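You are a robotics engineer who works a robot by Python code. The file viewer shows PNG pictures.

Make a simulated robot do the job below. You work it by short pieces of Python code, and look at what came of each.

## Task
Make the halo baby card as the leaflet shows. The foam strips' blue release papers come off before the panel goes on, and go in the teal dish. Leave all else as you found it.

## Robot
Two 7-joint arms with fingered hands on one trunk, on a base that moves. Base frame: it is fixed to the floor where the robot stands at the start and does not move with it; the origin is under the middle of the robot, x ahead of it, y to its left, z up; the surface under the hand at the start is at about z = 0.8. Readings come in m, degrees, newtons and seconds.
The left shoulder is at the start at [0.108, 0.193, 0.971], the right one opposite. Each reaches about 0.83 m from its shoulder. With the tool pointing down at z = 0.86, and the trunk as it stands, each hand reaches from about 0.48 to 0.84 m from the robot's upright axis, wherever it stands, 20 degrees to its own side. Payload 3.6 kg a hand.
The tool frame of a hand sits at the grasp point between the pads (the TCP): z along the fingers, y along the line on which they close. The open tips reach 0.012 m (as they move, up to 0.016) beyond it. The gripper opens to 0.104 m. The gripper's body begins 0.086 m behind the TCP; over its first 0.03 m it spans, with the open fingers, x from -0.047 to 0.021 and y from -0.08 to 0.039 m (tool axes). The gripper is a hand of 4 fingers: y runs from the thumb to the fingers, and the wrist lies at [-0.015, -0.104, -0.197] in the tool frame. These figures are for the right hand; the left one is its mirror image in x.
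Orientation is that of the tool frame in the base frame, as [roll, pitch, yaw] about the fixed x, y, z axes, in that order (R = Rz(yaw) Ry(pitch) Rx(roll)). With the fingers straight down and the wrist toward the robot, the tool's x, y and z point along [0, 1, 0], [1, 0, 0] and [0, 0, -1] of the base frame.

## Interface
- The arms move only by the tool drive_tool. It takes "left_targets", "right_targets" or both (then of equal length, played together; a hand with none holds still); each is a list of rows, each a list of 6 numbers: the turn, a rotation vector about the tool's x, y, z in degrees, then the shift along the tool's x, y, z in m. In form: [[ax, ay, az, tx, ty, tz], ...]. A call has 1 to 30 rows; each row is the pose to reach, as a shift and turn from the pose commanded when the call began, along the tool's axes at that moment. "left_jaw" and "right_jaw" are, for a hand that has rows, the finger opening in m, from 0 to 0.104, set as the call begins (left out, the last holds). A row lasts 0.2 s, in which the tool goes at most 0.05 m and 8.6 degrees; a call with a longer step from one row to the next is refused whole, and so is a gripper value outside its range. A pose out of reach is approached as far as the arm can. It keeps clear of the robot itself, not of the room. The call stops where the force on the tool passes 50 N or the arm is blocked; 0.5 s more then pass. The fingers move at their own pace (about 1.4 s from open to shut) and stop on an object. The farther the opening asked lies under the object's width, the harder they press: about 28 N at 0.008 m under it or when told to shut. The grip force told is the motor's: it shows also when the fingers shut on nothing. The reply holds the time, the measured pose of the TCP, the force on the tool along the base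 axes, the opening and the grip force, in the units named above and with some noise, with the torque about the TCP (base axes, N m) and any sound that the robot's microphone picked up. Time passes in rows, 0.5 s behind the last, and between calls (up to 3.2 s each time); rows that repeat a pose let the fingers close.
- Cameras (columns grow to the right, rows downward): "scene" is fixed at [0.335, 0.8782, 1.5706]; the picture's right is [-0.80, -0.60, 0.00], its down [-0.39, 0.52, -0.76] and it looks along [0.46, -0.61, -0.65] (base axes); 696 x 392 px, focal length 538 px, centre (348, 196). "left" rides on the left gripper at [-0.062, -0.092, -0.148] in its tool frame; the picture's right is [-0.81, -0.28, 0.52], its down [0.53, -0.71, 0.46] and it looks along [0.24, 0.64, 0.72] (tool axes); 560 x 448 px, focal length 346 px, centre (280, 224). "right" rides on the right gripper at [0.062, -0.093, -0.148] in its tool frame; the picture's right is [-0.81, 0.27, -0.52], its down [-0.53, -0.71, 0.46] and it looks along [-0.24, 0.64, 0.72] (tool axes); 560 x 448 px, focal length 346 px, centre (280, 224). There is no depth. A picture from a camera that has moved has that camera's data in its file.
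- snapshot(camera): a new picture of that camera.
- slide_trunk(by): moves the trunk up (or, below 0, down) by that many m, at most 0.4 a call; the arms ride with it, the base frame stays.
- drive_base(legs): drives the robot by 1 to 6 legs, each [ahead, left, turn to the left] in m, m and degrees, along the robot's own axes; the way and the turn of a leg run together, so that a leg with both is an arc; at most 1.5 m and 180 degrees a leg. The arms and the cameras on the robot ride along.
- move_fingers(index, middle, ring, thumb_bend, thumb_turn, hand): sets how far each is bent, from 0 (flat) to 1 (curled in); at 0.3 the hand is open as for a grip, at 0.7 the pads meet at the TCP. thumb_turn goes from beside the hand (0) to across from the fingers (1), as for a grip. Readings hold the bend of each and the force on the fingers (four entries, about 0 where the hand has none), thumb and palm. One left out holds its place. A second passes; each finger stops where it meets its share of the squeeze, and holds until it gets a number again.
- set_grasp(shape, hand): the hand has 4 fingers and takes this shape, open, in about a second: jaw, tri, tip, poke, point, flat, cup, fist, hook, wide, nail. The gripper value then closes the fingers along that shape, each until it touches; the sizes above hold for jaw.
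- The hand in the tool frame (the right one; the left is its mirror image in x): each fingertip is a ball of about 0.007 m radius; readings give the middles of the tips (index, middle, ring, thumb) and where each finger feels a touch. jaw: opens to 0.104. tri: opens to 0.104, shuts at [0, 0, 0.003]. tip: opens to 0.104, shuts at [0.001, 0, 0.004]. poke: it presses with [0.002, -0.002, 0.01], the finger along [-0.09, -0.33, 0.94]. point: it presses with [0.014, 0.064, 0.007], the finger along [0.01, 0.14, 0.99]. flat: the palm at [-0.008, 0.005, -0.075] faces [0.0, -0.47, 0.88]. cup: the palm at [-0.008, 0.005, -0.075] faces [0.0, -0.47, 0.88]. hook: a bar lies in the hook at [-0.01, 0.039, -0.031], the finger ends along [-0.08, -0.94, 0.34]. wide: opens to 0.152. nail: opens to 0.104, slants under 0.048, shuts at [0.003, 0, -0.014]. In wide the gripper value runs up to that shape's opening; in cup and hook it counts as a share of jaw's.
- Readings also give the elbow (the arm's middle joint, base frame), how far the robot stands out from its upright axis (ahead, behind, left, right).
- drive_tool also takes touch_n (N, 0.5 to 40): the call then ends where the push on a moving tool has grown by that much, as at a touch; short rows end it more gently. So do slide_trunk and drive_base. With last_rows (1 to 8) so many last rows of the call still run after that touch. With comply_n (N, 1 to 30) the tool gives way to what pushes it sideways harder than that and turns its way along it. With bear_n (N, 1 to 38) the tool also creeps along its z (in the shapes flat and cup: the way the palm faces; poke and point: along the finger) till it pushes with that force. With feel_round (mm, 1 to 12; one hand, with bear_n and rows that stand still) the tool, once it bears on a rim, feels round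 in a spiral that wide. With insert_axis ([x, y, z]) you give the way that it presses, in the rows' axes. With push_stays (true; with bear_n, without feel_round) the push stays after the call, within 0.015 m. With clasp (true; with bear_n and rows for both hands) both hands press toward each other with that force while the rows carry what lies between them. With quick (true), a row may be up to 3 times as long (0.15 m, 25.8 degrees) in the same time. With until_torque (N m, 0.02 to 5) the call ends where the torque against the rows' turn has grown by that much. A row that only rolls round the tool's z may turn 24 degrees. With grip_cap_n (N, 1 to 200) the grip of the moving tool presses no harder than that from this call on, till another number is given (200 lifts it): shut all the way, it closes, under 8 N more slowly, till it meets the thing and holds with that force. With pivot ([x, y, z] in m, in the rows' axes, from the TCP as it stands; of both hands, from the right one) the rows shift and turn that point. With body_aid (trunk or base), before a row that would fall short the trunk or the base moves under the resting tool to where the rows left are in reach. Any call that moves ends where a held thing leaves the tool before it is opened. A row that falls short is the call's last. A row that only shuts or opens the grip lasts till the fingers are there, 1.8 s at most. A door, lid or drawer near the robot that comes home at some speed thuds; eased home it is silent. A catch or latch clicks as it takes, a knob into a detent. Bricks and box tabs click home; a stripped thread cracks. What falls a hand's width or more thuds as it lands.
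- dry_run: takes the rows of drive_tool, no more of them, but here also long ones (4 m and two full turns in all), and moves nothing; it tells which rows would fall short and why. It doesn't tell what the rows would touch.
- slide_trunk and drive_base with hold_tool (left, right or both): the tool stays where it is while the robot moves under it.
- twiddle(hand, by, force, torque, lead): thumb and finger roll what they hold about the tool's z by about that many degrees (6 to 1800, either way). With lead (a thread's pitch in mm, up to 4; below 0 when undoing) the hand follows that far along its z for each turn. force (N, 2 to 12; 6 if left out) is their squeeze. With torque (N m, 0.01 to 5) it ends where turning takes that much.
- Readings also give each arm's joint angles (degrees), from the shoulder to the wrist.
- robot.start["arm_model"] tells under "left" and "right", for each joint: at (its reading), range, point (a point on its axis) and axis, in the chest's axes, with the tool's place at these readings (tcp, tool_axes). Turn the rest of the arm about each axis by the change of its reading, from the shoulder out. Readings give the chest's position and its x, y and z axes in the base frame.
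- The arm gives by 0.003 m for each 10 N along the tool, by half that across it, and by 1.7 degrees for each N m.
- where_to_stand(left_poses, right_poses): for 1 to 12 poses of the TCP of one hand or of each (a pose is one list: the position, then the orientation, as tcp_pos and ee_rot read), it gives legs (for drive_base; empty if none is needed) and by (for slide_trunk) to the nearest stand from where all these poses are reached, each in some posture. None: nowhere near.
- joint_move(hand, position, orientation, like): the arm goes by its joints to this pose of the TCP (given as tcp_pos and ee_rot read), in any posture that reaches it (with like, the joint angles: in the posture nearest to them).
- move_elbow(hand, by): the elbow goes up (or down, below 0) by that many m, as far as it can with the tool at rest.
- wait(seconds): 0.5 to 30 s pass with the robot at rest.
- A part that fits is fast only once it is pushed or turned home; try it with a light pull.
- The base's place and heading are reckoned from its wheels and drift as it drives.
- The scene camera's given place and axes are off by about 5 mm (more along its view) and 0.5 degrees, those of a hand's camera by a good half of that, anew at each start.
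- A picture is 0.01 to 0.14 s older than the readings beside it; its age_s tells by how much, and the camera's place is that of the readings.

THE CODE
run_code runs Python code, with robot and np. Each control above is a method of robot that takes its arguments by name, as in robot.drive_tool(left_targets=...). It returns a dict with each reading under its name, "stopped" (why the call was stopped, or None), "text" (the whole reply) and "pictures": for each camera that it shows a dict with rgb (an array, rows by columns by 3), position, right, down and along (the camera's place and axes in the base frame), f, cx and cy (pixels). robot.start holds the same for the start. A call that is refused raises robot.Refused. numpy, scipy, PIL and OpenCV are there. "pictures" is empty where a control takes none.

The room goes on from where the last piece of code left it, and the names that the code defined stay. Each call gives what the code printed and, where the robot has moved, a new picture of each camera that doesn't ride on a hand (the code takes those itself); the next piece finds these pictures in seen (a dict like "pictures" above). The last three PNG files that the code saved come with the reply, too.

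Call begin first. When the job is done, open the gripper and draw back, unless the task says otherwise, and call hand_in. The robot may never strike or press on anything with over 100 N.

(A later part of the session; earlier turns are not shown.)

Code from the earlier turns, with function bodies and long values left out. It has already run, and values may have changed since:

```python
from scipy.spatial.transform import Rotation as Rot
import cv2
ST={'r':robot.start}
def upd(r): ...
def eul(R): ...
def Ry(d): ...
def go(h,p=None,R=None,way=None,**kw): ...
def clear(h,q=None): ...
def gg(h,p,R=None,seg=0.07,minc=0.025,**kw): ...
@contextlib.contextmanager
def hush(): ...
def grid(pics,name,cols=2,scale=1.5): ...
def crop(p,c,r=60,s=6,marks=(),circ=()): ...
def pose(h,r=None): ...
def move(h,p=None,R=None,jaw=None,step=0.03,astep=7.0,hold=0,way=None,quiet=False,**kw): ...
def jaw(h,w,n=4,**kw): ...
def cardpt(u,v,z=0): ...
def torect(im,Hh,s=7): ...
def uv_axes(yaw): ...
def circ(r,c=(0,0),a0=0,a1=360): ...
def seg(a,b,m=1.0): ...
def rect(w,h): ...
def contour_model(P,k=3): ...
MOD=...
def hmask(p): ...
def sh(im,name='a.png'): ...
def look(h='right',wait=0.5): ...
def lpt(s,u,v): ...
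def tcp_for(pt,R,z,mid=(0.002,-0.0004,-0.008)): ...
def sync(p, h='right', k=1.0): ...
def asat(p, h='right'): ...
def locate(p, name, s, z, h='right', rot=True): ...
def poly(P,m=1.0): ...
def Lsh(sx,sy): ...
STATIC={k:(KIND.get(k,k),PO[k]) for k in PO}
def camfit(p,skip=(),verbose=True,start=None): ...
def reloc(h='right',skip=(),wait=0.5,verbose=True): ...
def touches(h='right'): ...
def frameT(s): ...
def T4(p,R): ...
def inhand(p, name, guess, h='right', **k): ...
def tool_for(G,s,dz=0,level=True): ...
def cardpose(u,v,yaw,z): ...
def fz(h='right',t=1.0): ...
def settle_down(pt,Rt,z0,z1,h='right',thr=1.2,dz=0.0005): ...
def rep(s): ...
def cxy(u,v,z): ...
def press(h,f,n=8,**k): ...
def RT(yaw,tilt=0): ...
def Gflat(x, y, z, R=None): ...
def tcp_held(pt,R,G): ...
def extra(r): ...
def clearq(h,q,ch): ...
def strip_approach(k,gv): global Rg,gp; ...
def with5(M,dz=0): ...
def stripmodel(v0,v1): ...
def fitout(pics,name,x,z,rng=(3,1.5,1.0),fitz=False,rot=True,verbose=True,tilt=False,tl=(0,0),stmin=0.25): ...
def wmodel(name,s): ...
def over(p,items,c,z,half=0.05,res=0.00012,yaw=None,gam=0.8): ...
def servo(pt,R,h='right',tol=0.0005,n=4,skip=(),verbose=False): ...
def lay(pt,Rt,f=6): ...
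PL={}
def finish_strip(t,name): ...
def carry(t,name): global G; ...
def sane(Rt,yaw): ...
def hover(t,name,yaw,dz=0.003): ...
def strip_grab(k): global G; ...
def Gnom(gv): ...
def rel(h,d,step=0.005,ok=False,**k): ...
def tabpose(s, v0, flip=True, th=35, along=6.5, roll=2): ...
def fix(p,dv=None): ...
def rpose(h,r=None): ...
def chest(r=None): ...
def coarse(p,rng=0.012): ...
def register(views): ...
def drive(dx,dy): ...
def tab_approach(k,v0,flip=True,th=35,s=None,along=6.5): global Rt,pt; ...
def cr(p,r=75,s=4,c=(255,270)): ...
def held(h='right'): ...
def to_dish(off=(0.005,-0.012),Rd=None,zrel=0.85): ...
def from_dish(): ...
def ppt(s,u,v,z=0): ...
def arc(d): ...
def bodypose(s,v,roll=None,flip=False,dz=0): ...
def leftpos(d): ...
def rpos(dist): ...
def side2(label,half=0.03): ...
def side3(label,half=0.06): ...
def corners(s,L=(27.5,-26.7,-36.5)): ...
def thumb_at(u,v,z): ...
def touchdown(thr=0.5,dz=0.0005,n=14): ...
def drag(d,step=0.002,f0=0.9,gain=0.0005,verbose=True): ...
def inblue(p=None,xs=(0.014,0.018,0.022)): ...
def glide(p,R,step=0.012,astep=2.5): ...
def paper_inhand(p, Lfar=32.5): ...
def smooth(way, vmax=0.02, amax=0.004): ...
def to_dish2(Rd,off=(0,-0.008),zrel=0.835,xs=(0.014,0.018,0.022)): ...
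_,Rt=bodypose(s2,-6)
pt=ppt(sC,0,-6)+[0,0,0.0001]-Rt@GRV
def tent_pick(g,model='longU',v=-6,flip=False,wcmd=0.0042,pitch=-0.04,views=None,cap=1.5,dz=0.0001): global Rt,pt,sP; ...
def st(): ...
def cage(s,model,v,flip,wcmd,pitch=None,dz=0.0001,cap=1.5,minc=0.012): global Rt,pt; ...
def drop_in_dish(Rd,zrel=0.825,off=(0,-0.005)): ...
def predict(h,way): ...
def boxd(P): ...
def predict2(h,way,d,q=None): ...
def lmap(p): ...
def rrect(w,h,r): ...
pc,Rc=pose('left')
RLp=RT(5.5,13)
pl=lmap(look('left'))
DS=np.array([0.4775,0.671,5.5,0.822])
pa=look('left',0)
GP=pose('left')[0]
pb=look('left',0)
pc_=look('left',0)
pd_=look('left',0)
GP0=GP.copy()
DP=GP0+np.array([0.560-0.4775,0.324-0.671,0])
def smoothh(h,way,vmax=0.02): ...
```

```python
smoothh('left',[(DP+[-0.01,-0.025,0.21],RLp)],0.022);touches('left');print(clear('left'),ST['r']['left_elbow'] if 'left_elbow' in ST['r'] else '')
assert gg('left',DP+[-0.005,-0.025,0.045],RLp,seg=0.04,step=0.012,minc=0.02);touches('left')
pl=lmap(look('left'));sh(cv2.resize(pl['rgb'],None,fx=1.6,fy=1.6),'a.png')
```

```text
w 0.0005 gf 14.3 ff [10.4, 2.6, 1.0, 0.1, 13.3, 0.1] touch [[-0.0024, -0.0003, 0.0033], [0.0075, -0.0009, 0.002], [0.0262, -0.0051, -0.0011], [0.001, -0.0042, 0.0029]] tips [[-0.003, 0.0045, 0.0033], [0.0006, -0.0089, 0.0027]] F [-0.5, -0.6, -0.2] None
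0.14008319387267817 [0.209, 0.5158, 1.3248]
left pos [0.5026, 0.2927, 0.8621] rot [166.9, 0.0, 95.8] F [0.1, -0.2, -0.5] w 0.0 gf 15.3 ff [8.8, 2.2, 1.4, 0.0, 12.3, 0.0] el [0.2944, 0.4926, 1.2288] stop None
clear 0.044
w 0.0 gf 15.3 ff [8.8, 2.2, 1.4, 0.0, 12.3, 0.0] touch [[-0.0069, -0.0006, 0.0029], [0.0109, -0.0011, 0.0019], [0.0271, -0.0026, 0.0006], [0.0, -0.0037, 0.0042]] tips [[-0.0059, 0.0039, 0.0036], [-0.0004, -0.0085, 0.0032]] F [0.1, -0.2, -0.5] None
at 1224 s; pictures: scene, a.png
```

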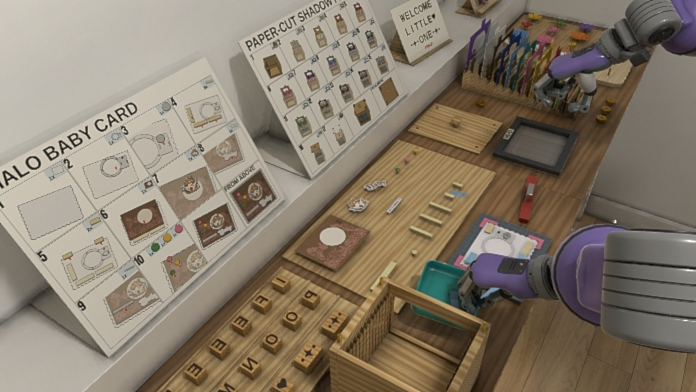

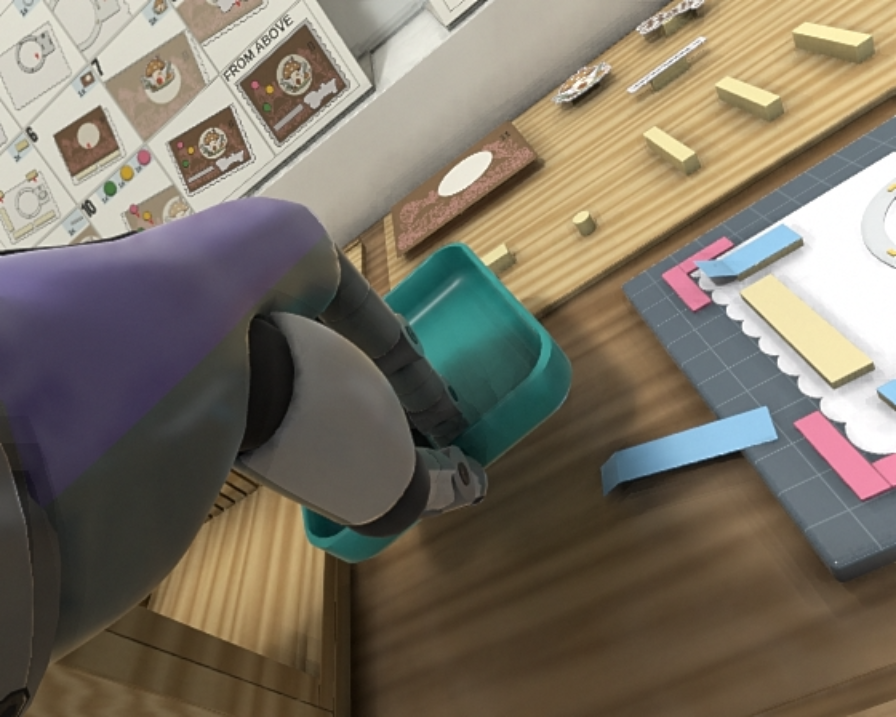

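```python
RLq=RT(5.5,10)
assert gg('left',DP+[-0.003,-0.002,0.02],RLq,seg=0.02,step=0.006,minc=0.012)
pl=lmap(look('left'));a0=pl['rgb']
r=move('left',DP+[-0.003,-0.002,0.006],RLq,step=0.003,quiet=True,touch_n=2.5);touches('left')
r=move('left',DP+[-0.003,-0.002,-0.004],RLq,step=0.001,quiet=True,touch_n=2.5);touches('left');print(pose('left')[0],clear('left'))
pl=lmap(look('left'));grid([a0,pl],'a.png',2,1.4)
```

```text
left pos [0.5023, 0.3174, 0.8378] rot [170.1, -0.1, 95.9] F [-0.2, -0.3, -0.5] w 0.0 gf 14.9 ff [9.5, 2.5, 1.3, 0.0, 13.3, 0.0] el [0.2851, 0.5017, 1.2207] stop None
clear 0.018
w 0.0 gf 15.1 ff [8.1, 2.4, 1.8, 0.0, 12.4, 0.1] touch [[-0.0077, -0.0007, 0.0036], [0.0109, -0.0007, 0.0025], [0.0269, -0.0019, -0.0003], [-0.0003, -0.0043, 0.0041]] tips [[-0.0076, 0.0047, 0.004], [-0.0008, -0.0091, 0.0032]] F [0.2, 0.5, -0.9] None
left pos [0.5032, 0.3176, 0.8165] rot [170.1, -0.1, 95.9] F [1.1, -0.2, 0.3] w 0.0 gf 15.2 ff [8.0, 3.0, 1.6, 0.0, 12.7, 0.0] el [0.2922, 0.5009, 1.2054] stop stopped in row 10 (left hand): the force on the tool changed by as much as was asked; the commanded pose now lies on the row's line, as far along as the tool got
w 0.0 gf 15.2 ff [8.0, 3.0, 1.6, 0.0, 12.7, 0.0] touch [[-0.0083, -0.0007, 0.0028], [0.0115, -0.001, 0.0021], [0.0286, -0.0021, -0.0006], [0.0002, -0.0038, 0.0042]] tips [[-0.0076, 0.0047, 0.004], [-0.0008, -0.0091, 0.0032]] F [1.1, -0.2, 0.3] stopped in row 10 (left hand): the force on the tool changed by as much as was asked; the commanded pose now lies on the row's line, as far along as the tool got
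[0.5077 0.315  0.8165] 0.017421331464964586
at 1231 s; pictures: scene, a.png
```

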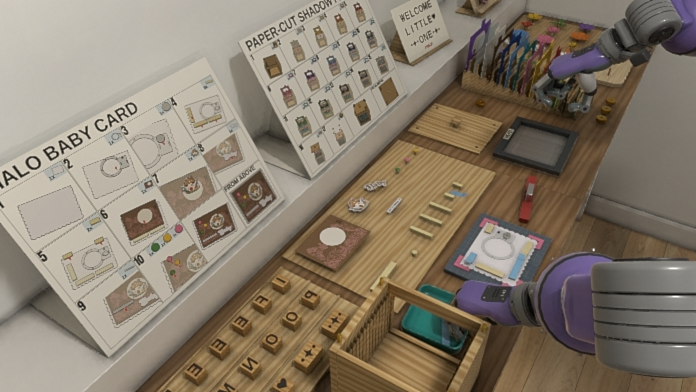

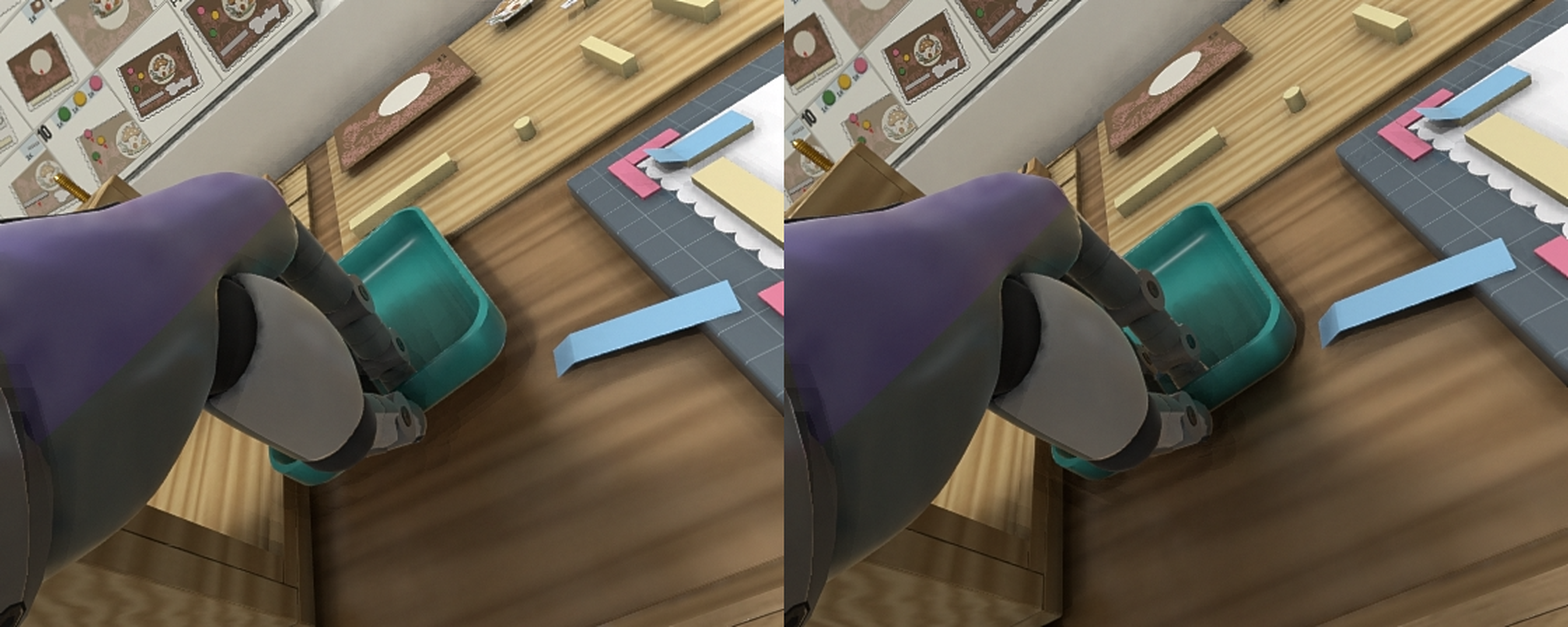

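```python
DPset=pose('left')
r=jaw('left',0.016,n=6);touches('left');print(extra(r)[1:])
pc,Rc=pose('left');r=move('left',pc+[0,0,0.035],Rc,step=0.005,quiet=True,touch_n=2.5);touches('left')
assert gg('left',pc+[-0.01,-0.02,0.22],RLp,seg=0.06,minc=0.012)
assert gg('left',[0.43,0.66,1.06],RLp,seg=0.1)
LP2=pose('left')
ps=[]
jaw('right',0.019)
for pp,RR in [([0.55,0.10,0.95],RT(20)),([0.55,0.215,0.87],RT(30)),([0.53,0.21,0.86],RT(85))]:
    with hush(): assert gg('right',pp,RR,seg=0.1)
    ps.append(reloc())
g=np.array([0.512,0.219,-102,0.8085,0,0.13])
sP=fitout(ps[1:],'longU',g[:3],g[3],rng=(5,4,3,2,1.5,1),fitz=True,tilt=True,tl=g[4:],stmin=0.5)
sh(np.hstack([over(p,[('longU',g),('longU',sP)],sP,sP[3],half=0.045,res=0.0002) for p in ps]),'b.png')
DS=fitout(ps,'dish',[0.557,0.322,5.5],0.822,rng=(4,3,2),fitz=True)
sh(np.hstack([over(p,[('dish',DS)],DS,DS[3],half=0.08,res=0.0003) for p in ps]),'a.png')
```

```text
w 0.0166 gf 0.1 ff [0.1, 0.0, 0.0, 0.0, 0.0, 0.0] touch None tips [[-0.0057, 0.0154, 0.0046], [-0.0001, -0.0156, 0.0031]] F [-0.1, 0.4, 0.0] None
[]
w 0.0166 gf 0.1 ff [0.1, 0.1, 0.1, 0.0, 0.0, 0.0] touch None tips [[-0.0057, 0.0154, 0.0046], [-0.0001, -0.0156, 0.0031]] F [-0.2, 0.4, -0.1] None
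left pos [0.4943, 0.2958, 1.0377] rot [167.1, 0.1, 96.1] F [-0.2, -0.4, 0.0] w 0.0167 gf 0.1 ff [0.0, 0.0, 0.0, 0.0, 0.1, 0.1] el [0.2038, 0.5093, 1.3356] stop None
clear 0.146
left pos [0.4256, 0.6618, 1.0599] rot [167.2, 0.3, 95.8] F [-0.3, -0.3, -0.3] w 0.0167 gf 0.0 ff [0.0, 0.0, 0.0, 0.1, 0.0, 0.0] el [0.002, 0.5801, 1.257] stop None
clear 0.181
camfit n 2276 d [-0.22 -1.05  1.17 -0.22 -0.13 -1.06] sd [0.19 0.25 0.23] tool [0.5486 0.1014 0.9491] cmd [0.5497 0.1004 0.9498]
camfit n 658 d [ 0.85 -0.58  0.26  0.2  -0.16 -0.28] sd [0.2  0.19 0.37] tool [0.5504 0.2145 0.8703] cmd [0.5501 0.215  0.87  ]
camfit n 612 d [ 0.07 -0.1   0.12  1.02  0.23 -0.65] sd [0.2  0.24 0.27] tool [0.5313 0.209  0.8598] cmd [0.53 0.21 0.86]
fit longU [   0.5078    0.2146 -101.7281    0.8094   -0.1726   -0.1033] n 273 med 0.38
fit dish [0.554  0.321  9.7473 0.8269] n 665 med 0.61
at 1256 s; pictures: scene, b.png, a.png
```

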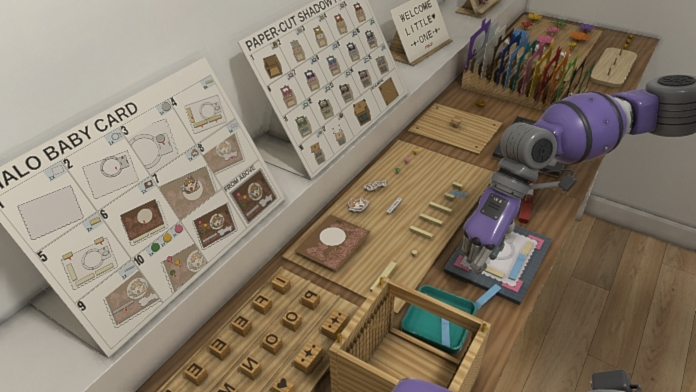

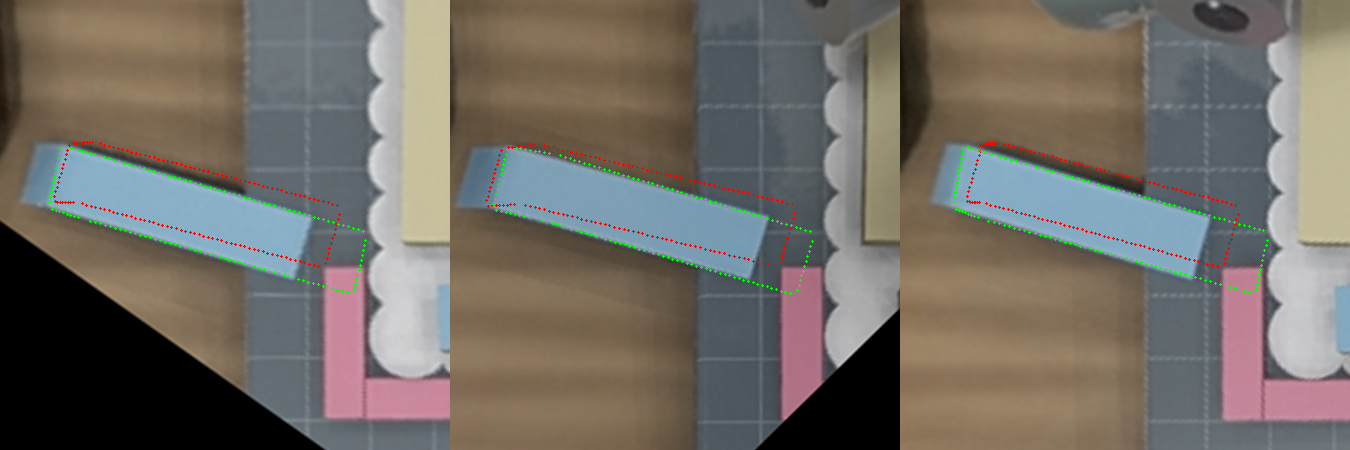

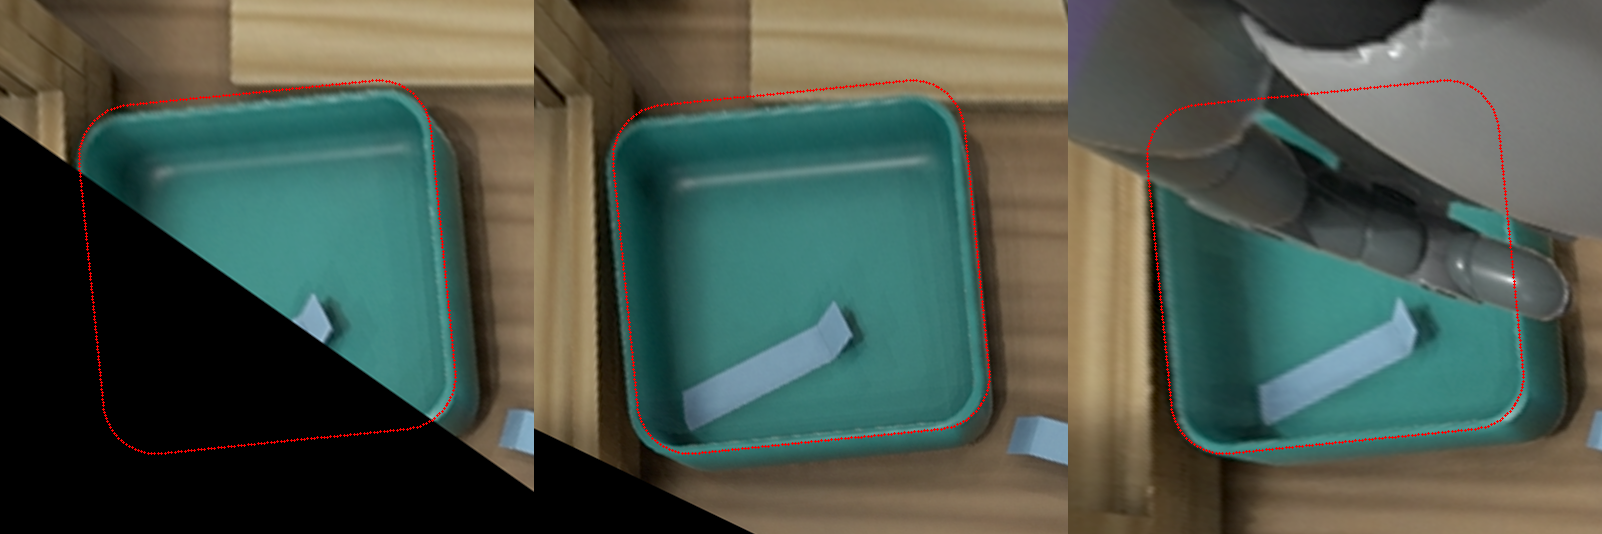

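```python
DISH2=np.array([0.552,0.322,9.7])
g=np.array([0.5100,0.2255,-101.7,0.8095,0,0.11])
sP=fitout(ps,'longU',g[:3],g[3],rng=(3,2,1.5,1),fitz=True,tilt=True,tl=g[4:],stmin=0.5)
sh(np.hstack([over(p,[('longU',sP)],sP,sP[3],half=0.045,res=0.0002) for p in ps]),'b.png')
for u,v,z in [(-6.35,27.5,0),(6.35,27.5,0),(-6.35,-26.7,0),(6.35,-26.7,0),(-6.35,-36.5,-7),(6.35,-36.5,-7)]: print(ppt(sP,u,v,z).round(4))
print(eul(bodypose(sP,-6,flip=False)[1]),ST['r']['right_joint angles'])
```

```text
fit longU [   0.5098    0.2246 -102.6148    0.8097   -0.0736    0.0948] n 471 med 0.17
[0.5098 0.1966 0.8127]
[0.4974 0.1994 0.8118]
[0.522  0.2492 0.8077]
[0.5096 0.2519 0.8067]
[0.5245 0.2579 0.7998]
[0.5121 0.2607 0.7989]
[173.7728   5.3843  76.9878] [102.8, 11.0, -84.9, 71.6, 93.1, -54.1, -31.6]
at 1256 s; pictures: b.png
```

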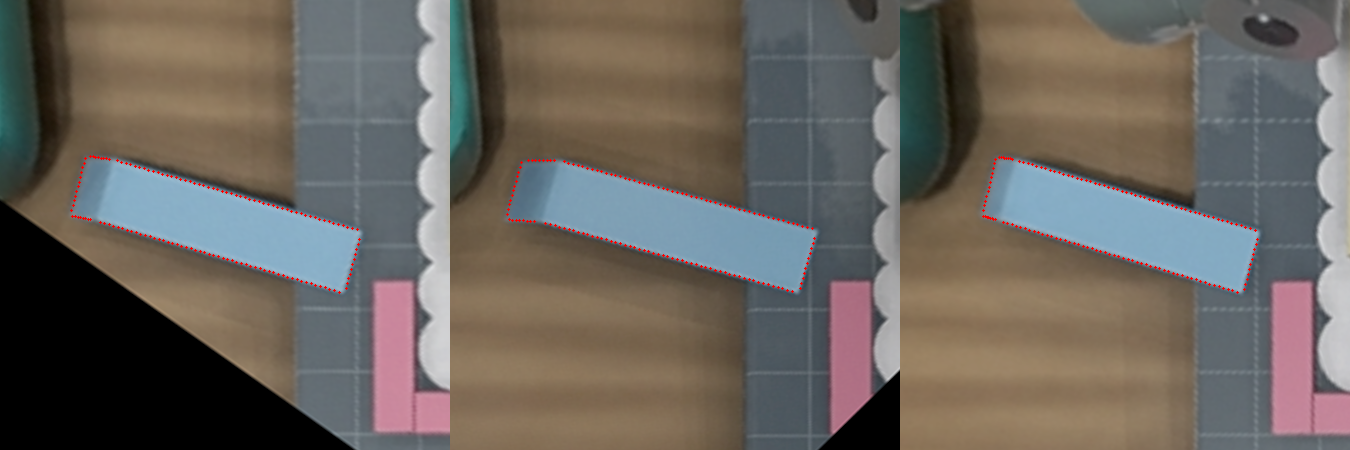

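```python
def short_drop(Rd,via=None,xy=(0.55,0.318),zt=0.836):
    pc,Rc=pose('right');log=[st()]
    glide(pc+[0,0,0.004],Rc,step=0.0015);log.append(st())
    way=[(np.array([pc[0],pc[1],max(zt-0.006,pc[2]+0.012)]),Rc)]+(via or [])+[(np.array([*xy,zt]),Rd)]
    smooth(way,vmax=0.014);log.append(st());a=look(wait=0)
    glide([*xy,0.817],Rd,step=0.007);log.append(st());print(log,'clear %.3f'%clear('right'))
    r=jaw('right',0.02,n=5);print(extra(r)[1:])
    move('right',[xy[0],xy[1]-0.01,0.85],Rd,step=0.012,quiet=True)
    with hush(): assert gg('right',[0.56,0.24,0.88],RT(35),seg=0.1)
    p=reloc(verbose=False);grid([a,p],'a.png',2,1.4);return p
sP[4]=-0.04;Rd=RT(38,2)
pt_,Rt_=bodypose(sP,-5)
predict('right',[(pt_+[0,0,0.04],Rt_),(pt_,Rt_),(np.array([0.55,0.318,0.836]),Rd),(np.array([0.55,0.318,0.817]),Rd)])
a0=cage(sP,'longU',-5,False,0.0048,cap=1.0);sh(np.hstack([a0,cr(look(wait=0))]),'b.png')
if held(): p=short_drop(Rd)
```

```text
[0.513 0.225 0.841] err 0.0000 clear 0.075 elbow [ 0.356 -0.031  1.053] [ 98.  -7. -91.  79.  29. -99.  96.]
[0.513 0.225 0.801] err 0.0000 clear 0.065 elbow [ 0.347 -0.027  1.035] [ 94.  -8. -94.  75.  27. -94.  97.]
[0.55  0.318 0.836] err 0.0000 clear 0.044 elbow [ 0.361 -0.027  1.071] [101.  -8. -92.  64.  47. -53.  45.]
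[0.55  0.318 0.817] err 0.0000 clear 0.044 elbow [ 0.357 -0.023  1.062] [ 99.  -9. -93.  62.  46. -51.  45.]
servo err mm [-0.35  0.25 -0.03] its 0
w 0.019 gf 0.0 ff [0.1, 0.0, 0.0, 0.0, 0.1, 0.1] touch None tips [[0.0031, 0.0164, -0.0141], [0.001, -0.0179, -0.0145]] F [0.3, -0.7, -0.1] None
w 0.0082 gf 1.2 ff [0.8, 0.0, 0.0, 0.0, 0.4, 0.0] touch [[0.0033, 0.0051, -0.0095], None, None, [0.002, -0.0073, -0.0103]] tips [[0.003, 0.0094, -0.0131], [0.0022, -0.0139, -0.0152]] F [-0.4, 0.1, 0.5] stopped in row 4 (right hand): the held thing left the tool; the commanded pose is now the measured one
w 0.0074 gf 1.0 ff [0.8, 0.1, 0.0, 0.0, 0.9, 0.1] touch [[0.0032, 0.005, -0.0088], None, None, [0.0025, -0.0072, -0.0106]] tips [[0.003, 0.0094, -0.0131], [0.0022, -0.0139, -0.0152]] F [-0.1, 0.1, 2.0] None
right pos [0.5085, 0.2271, 0.8043] rot [175.9, 5.5, 77.5] F [0.3, 0.0, 0.3] w 0.0054 gf 0.0 ff [0.0, 0.0, 0.0, 0.0, 0.0, 0.1] el [0.3438, -0.0258, 1.0343] stop stopped in row 3 (right hand): the held thing left the tool; the commanded pose is now the measured one
[(0.0074, 1.0, 0.8, 0.9), (0.0054, 0.1, 0.1, 0.0), (0.0054, 0.1, 0.0, 0.0), (0.0054, 0.1, 0.1, 0.1)] clear 0.042
[]
at 1282 s; pictures: scene, b.png, a.png
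```

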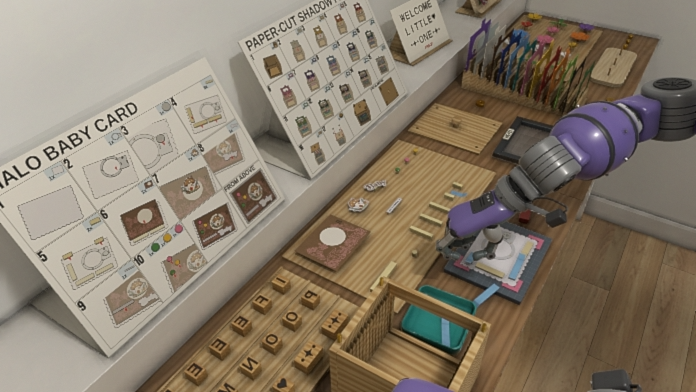

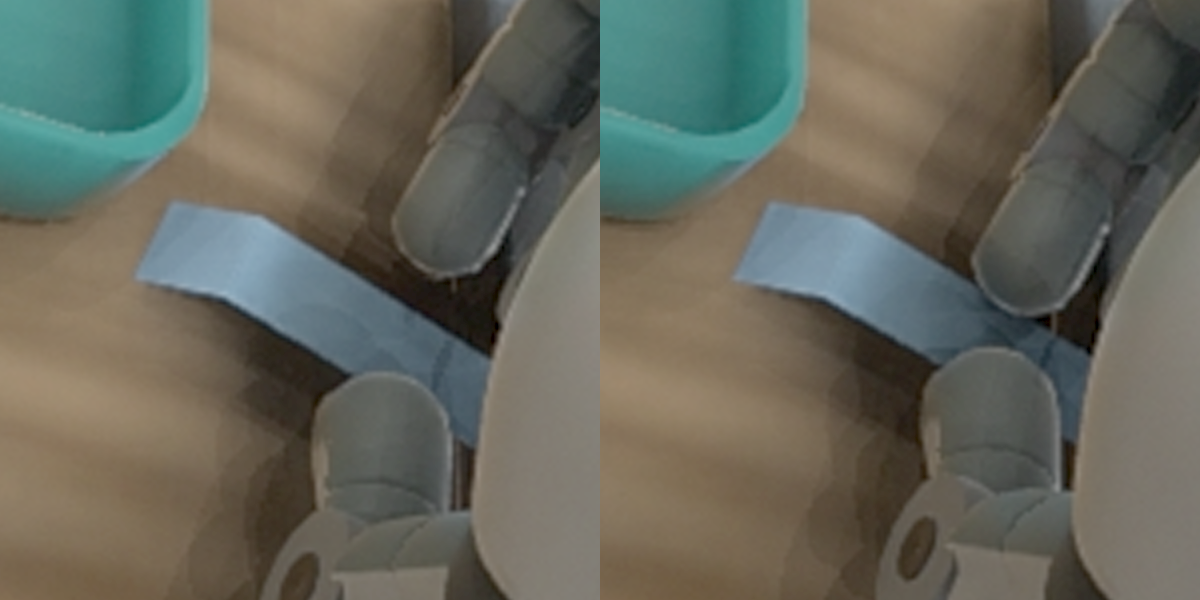

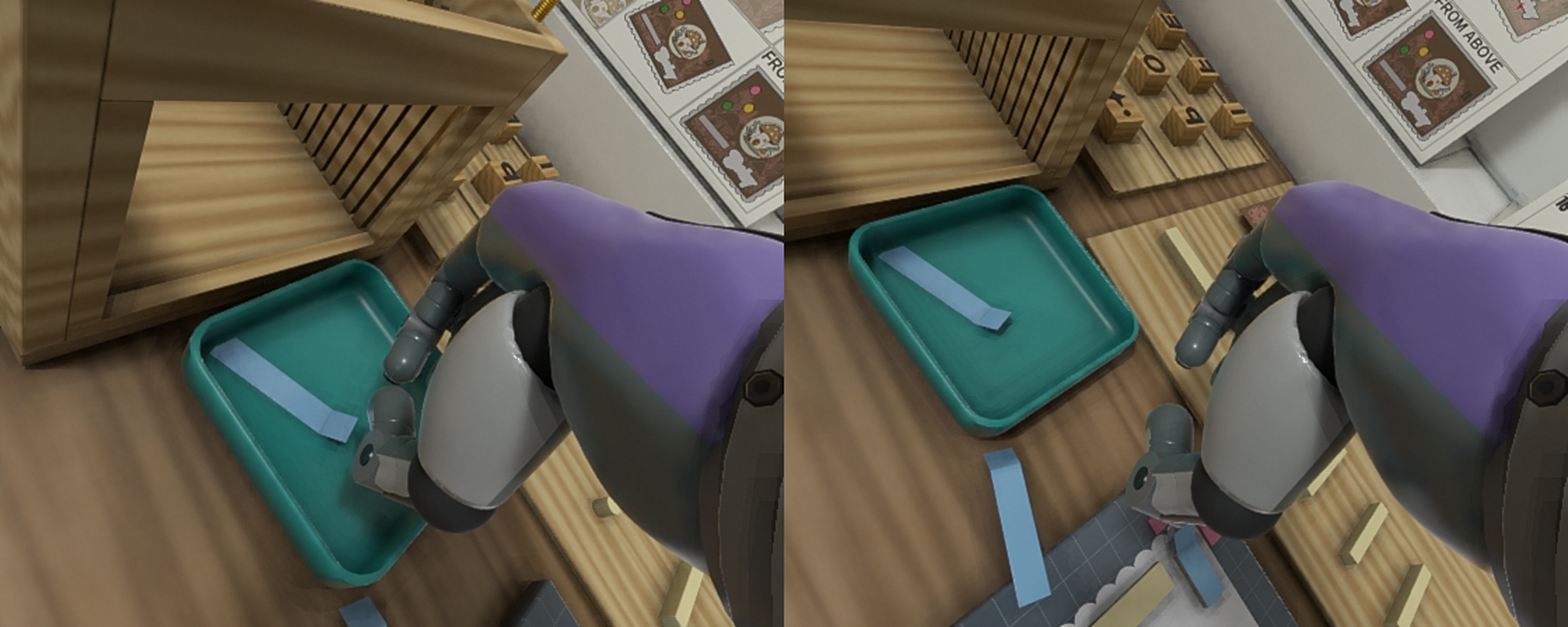

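```python
def bluemask(p):
    im=p['rgb'].astype(np.float32);return (im[...,2]/np.maximum(im[...,0],1)>1.3)&(im[...,2]>70)
def seat_and_lift(up=0.010):
    Rc=pose('right')[1];log=[st()]
    for k in range(7):
        if ST['r']['right_grip_width']<=0.0063: break
        glide(pose('right')[0]+[0,0,0.0005],Rc);upd(robot.wait(seconds=0.5));log.append(st())
    a=look(wait=0)
    for k in range(3): glide(pose('right')[0]+[0,0,0.001],Rc);log.append(st())
    glide(pose('right')[0]+[0,0,up-0.003],Rc,step=0.002);log.append(st());b=look(wait=0)
    A,B=[bluemask(x)[235:300,205:285] for x in (a,b)];iou=(A&B).sum()/max(1,(A|B).sum());print(log,'iou %.2f'%iou)
    sh(np.hstack([cr(a),cr(b)]),'b.png');return iou
def short_drop(Rd,via=None,xy=(0.55,0.318),zt=0.836):
    pc,Rc=pose('right');log=[st()]
    way=[(np.array([pc[0],pc[1],max(zt-0.006,pc[2]+0.005)]),Rc)]+(via or [])+[(np.array([*xy,zt]),Rd)]
    smooth(way,vmax=0.014);log.append(st());a=look(wait=0)
    glide([*xy,0.817],Rd,step=0.007);log.append(st());print(log,'clear %.3f'%clear('right'))
    r=jaw('right',0.02,n=5);print(extra(r)[1:])
    move('right',[xy[0],xy[1]-0.01,0.85],Rd,step=0.012,quiet=True)
    with hush(): assert gg('right',[0.56,0.24,0.88],RT(35),seg=0.1)
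    p=reloc(verbose=False);grid([a,p],'a.png',2,1.4);return p
with hush(): assert gg('right',[0.53,0.21,0.86],RT(85),seg=0.1)
p2=reloc()
s=fitout([p,p2],'longU',sP[:3],sP[3],rng=(3,2,1.5,1),fitz=True,tilt=True,tl=sP[4:],stmin=0.5)
assert np.abs(s[:2]-sP[:2]).max()<0.004 and abs(s[3]-sP[3])<0.001
sP[:3]=s[:3]
a0=cage(sP,'longU',-5,False,0.0048,cap=1.0,dz=0.0008)
iou=seat_and_lift()
if iou>0.6 or held(): p=short_drop(Rd)
```

```text
camfit n 594 d [-0.08 -0.08  0.11  0.71 -0.67 -0.12] sd [0.2  0.24 0.27] tool [0.5318 0.2097 0.8594] cmd [0.53 0.21 0.86]
fit longU [   0.5132    0.2255 -103.911     0.8095   -0.0785    0.0916] n 314 med 0.18
servo err mm [0.09 0.52 0.28] its 3
w 0.0194 gf 0.0 ff [0.0, 0.1, 0.0, 0.0, 0.0, 0.0] touch None tips [[0.0033, 0.0181, -0.0132], [0.0033, -0.0185, -0.0159]] F [0.6, -0.2, -0.7] None
w 0.0069 gf 1.0 ff [0.3, 0.0, 0.0, 0.0, 0.3, 0.0] touch [None, None, None, [0.0054, -0.0083, -0.0094]] tips [[0.004, 0.0091, -0.0139], [0.003, -0.0127, -0.0162]] F [0.1, -0.5, 0.8] stopped in row 4 (right hand): the held thing left the tool; the commanded pose is now the measured one
w 0.006 gf 1.0 ff [0.8, 0.1, 0.1, 0.1, 0.7, 0.1] touch [[0.0017, 0.0039, -0.0081], None, None, [0.0037, -0.0077, -0.0087]] tips [[0.004, 0.0091, -0.0139], [0.0027, -0.0132, -0.015]] F [0.5, 0.9, 1.6] None
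[(0.006, 1.0, 0.8, 0.7), (0.0053, 1.1, 0.7, 0.6), (0.0053, 0.9, 0.7, 0.6), (0.0053, 0.6, 0.8, 0.5), (0.0053, 1.0, 0.7, 0.6)] iou 0.81
[(0.0053, 1.0, 0.7, 0.6), (0.0053, 0.9, 0.7, 0.6), (0.0053, 1.2, 0.7, 0.6)] clear 0.042
[]
at 1316 s; pictures: scene, b.png, a.png
```

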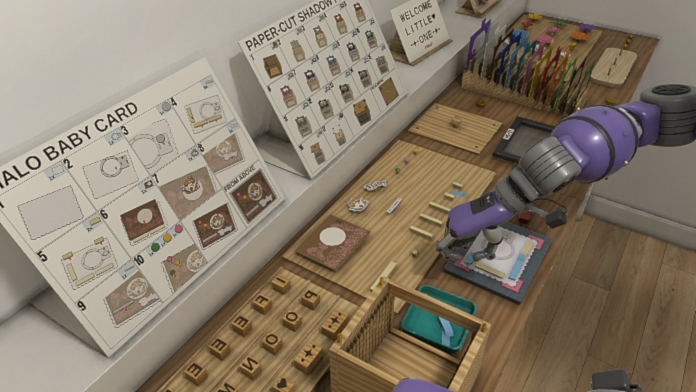

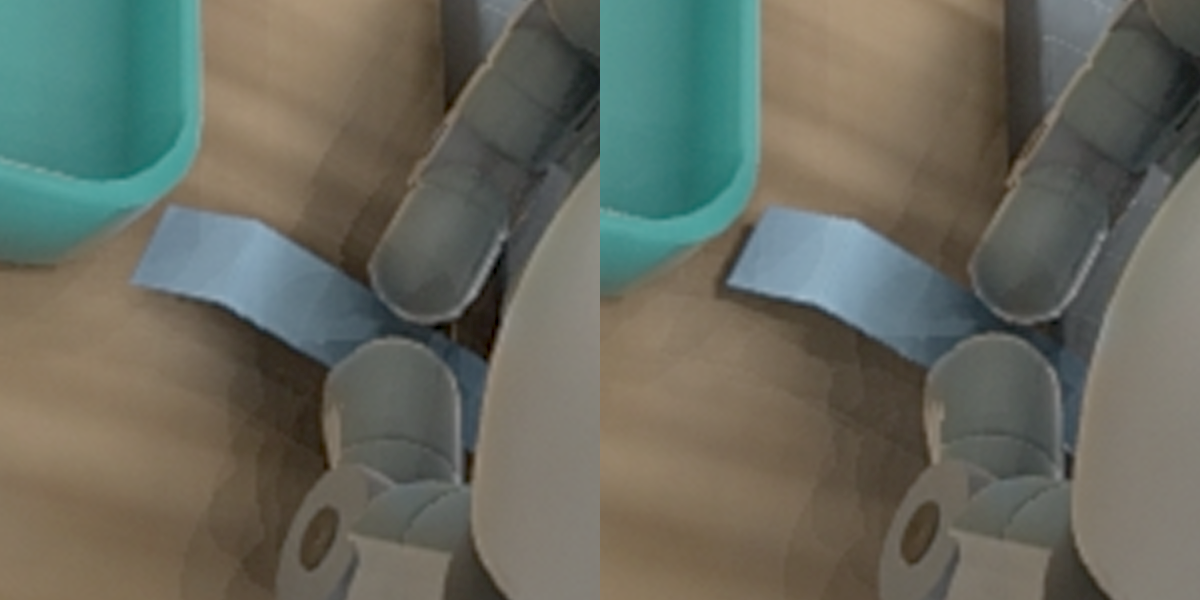

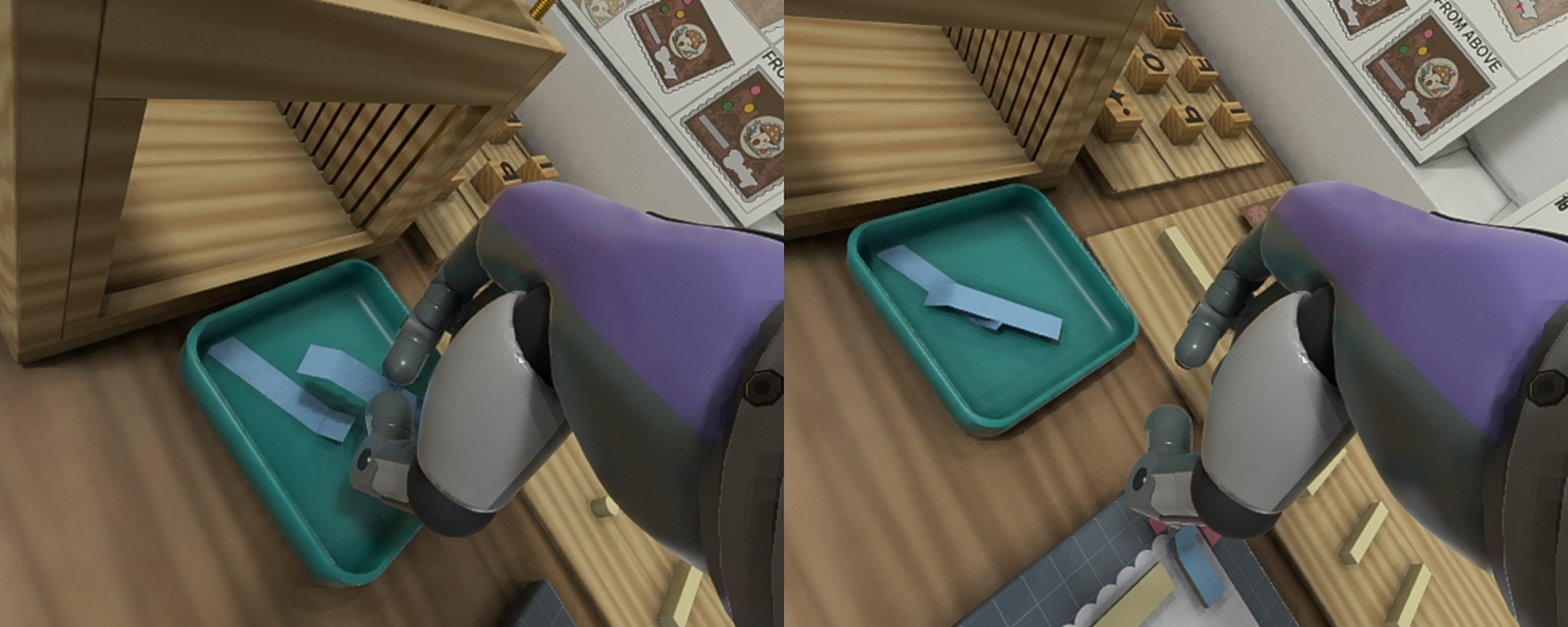

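```python
with hush(): assert gg('right',[0.52,0.13,0.88],RT(10),seg=0.1)
p=reloc();s=fitout(p,'long',PL['A'][:3],PL['A'][3]);print(PL['A'])
p=tab_approach('A',-26.7);a0=cr(p)
p=servo(pt+[0,0,0.0005],Rt,tol=0.0004);touches()
r=jaw('right',0.0048,n=8,grip_cap_n=1.0);touches();upd(robot.wait(seconds=1));touches()
grid([a0,cr(p),cr(look(wait=0))],'a.png',3,0.9)
```

```text
camfit n 1783 d [ 0.26 -1.12  0.52  0.25 -0.59  0.31] sd [0.13 0.21 0.22] tool [0.519  0.1309 0.8801] cmd [0.5199 0.1302 0.8805]
fit long [ 0.4939  0.1425 96.1682  0.8167] n 140 med 0.12
[ 0.4942  0.1427 96.4199  0.8167]
right pos [0.499, 0.1062, 0.8659] rot [178.5, 34.8, 97.1] F [0.6, -0.6, 0.4] w 0.0196 gf 0.0 ff [0.0, 0.0, 0.1, 0.0, 0.0, 0.1] el [0.368, -0.0918, 1.0777] stop None
clear 0.140
camfit n 1427 d [-1.01  0.85  0.89 -0.82 -0.92  0.68] sd [0.14 0.15 0.22] tool [0.502  0.1041 0.8408] cmd [0.5013 0.1035 0.8405]
w 0.0196 gf 0.1 ff [0.0, 0.1, 0.1, 0.0, 0.1, 0.1] touch None tips [[0.0031, 0.0178, -0.0143], [0.0034, -0.0182, -0.0154]] F [0.1, -0.3, 0.6] None
servo err mm [ 0.34 -0.23  0.18] its 3
w 0.0196 gf 0.1 ff [0.2, 0.0, 0.0, 0.0, 0.1, 0.0] touch None tips [[0.0031, 0.0178, -0.0143], [0.0034, -0.0182, -0.0154]] F [0.2, 0.5, 0.0] None
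w 0.0063 gf 0.8 ff [0.6, 0.0, 0.0, 0.0, 0.6, 0.1] touch [[0.0007, 0.0034, -0.0084], None, None, [0.0042, -0.008, -0.0094]] tips [[0.0044, 0.0089, -0.014], [0.0036, -0.0123, -0.0154]] F [-0.8, 0.5, -0.8] None
w 0.0063 gf 0.9 ff [0.6, 0.1, 0.0, 0.0, 0.6, 0.1] touch [[0.0012, 0.0036, -0.008], None, None, [0.0043, -0.0082, -0.0097]] tips [[0.0044, 0.0089, -0.014], [0.0036, -0.0123, -0.0154]] F [-0.4, 0.3, -0.5] None
at 1332 s; pictures: scene, a.png
```

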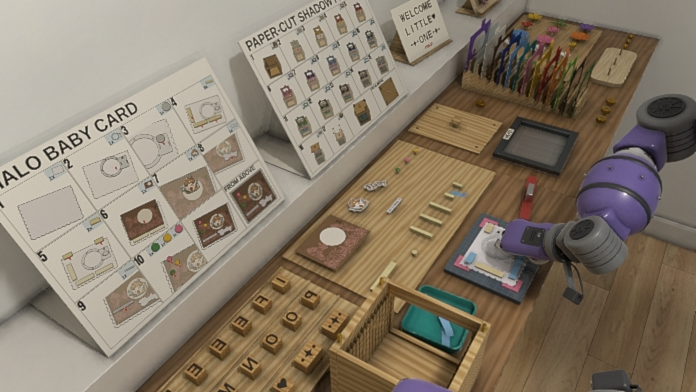

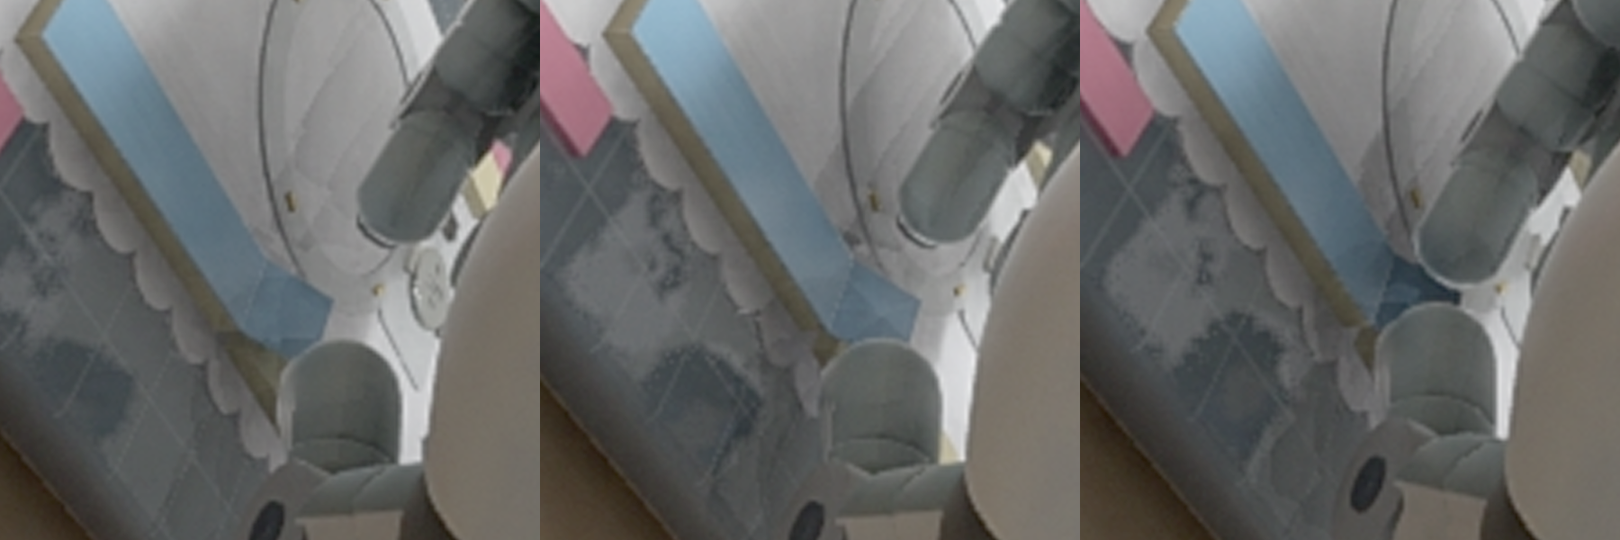

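```python
iou=seat_and_lift(0.012);touches();p=look(wait=0);sh(cv2.resize(p['rgb'],None,fx=1.6,fy=1.6))
```

```text
[(0.0063, 0.9, 0.6, 0.6), (0.0063, 0.7, 0.7, 0.6), (0.0062, 0.9, 0.5, 1.0), (0.0062, 1.3, 0.6, 0.9), (0.0062, 1.2, 0.8, 0.6)] iou 0.19
w 0.0062 gf 1.2 ff [0.8, 0.0, 0.0, 0.0, 0.6, 0.1] touch [[0.0012, 0.0042, -0.0073], None, None, [0.0046, -0.008, -0.0093]] tips [[0.0042, 0.0098, -0.013], [0.0036, -0.0123, -0.0154]] F [0.1, 0.0, -0.3] None
at 1335 s; pictures: scene, b.png, a.png
```

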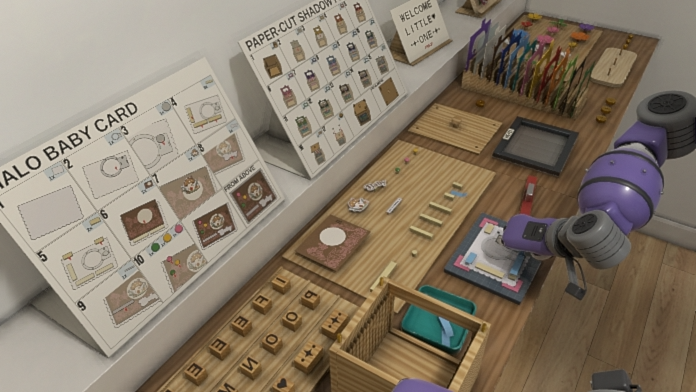

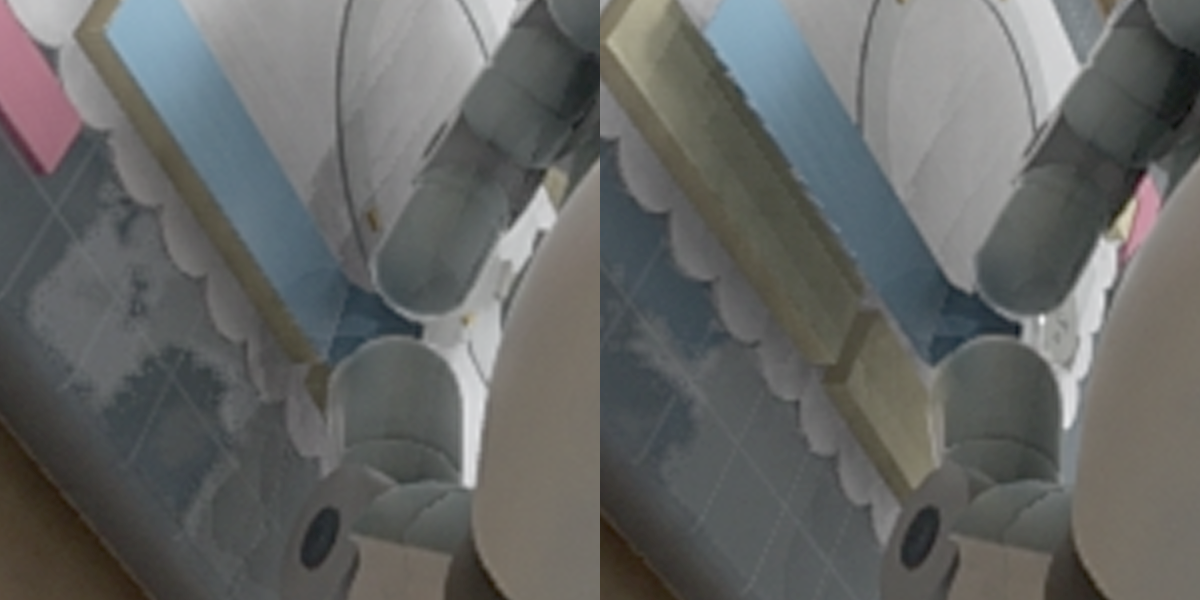

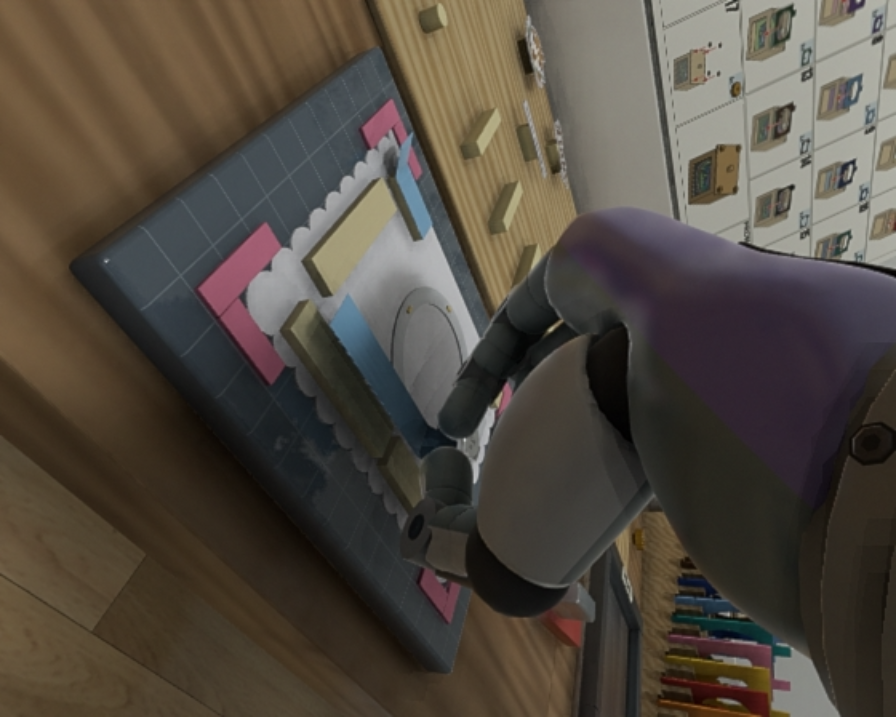

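```python
STATIC['A']=('bareL',np.array([*PL['A'][:3],0.8165]))
RdA=RT(40,2)@Ry(-14)
p=short_drop(RdA,via=[(np.array([0.535,0.17,0.84]),RT(25,2)@Ry(-20))],xy=(0.568,0.298),zt=0.84)
```

```text
[(0.0062, 1.2, 0.8, 0.6), (0.006, 0.7, 0.1, 0.0), (0.006, 1.1, 0.0, 0.1)] clear 0.041
[]
at 1346 s; pictures: scene, a.png
```

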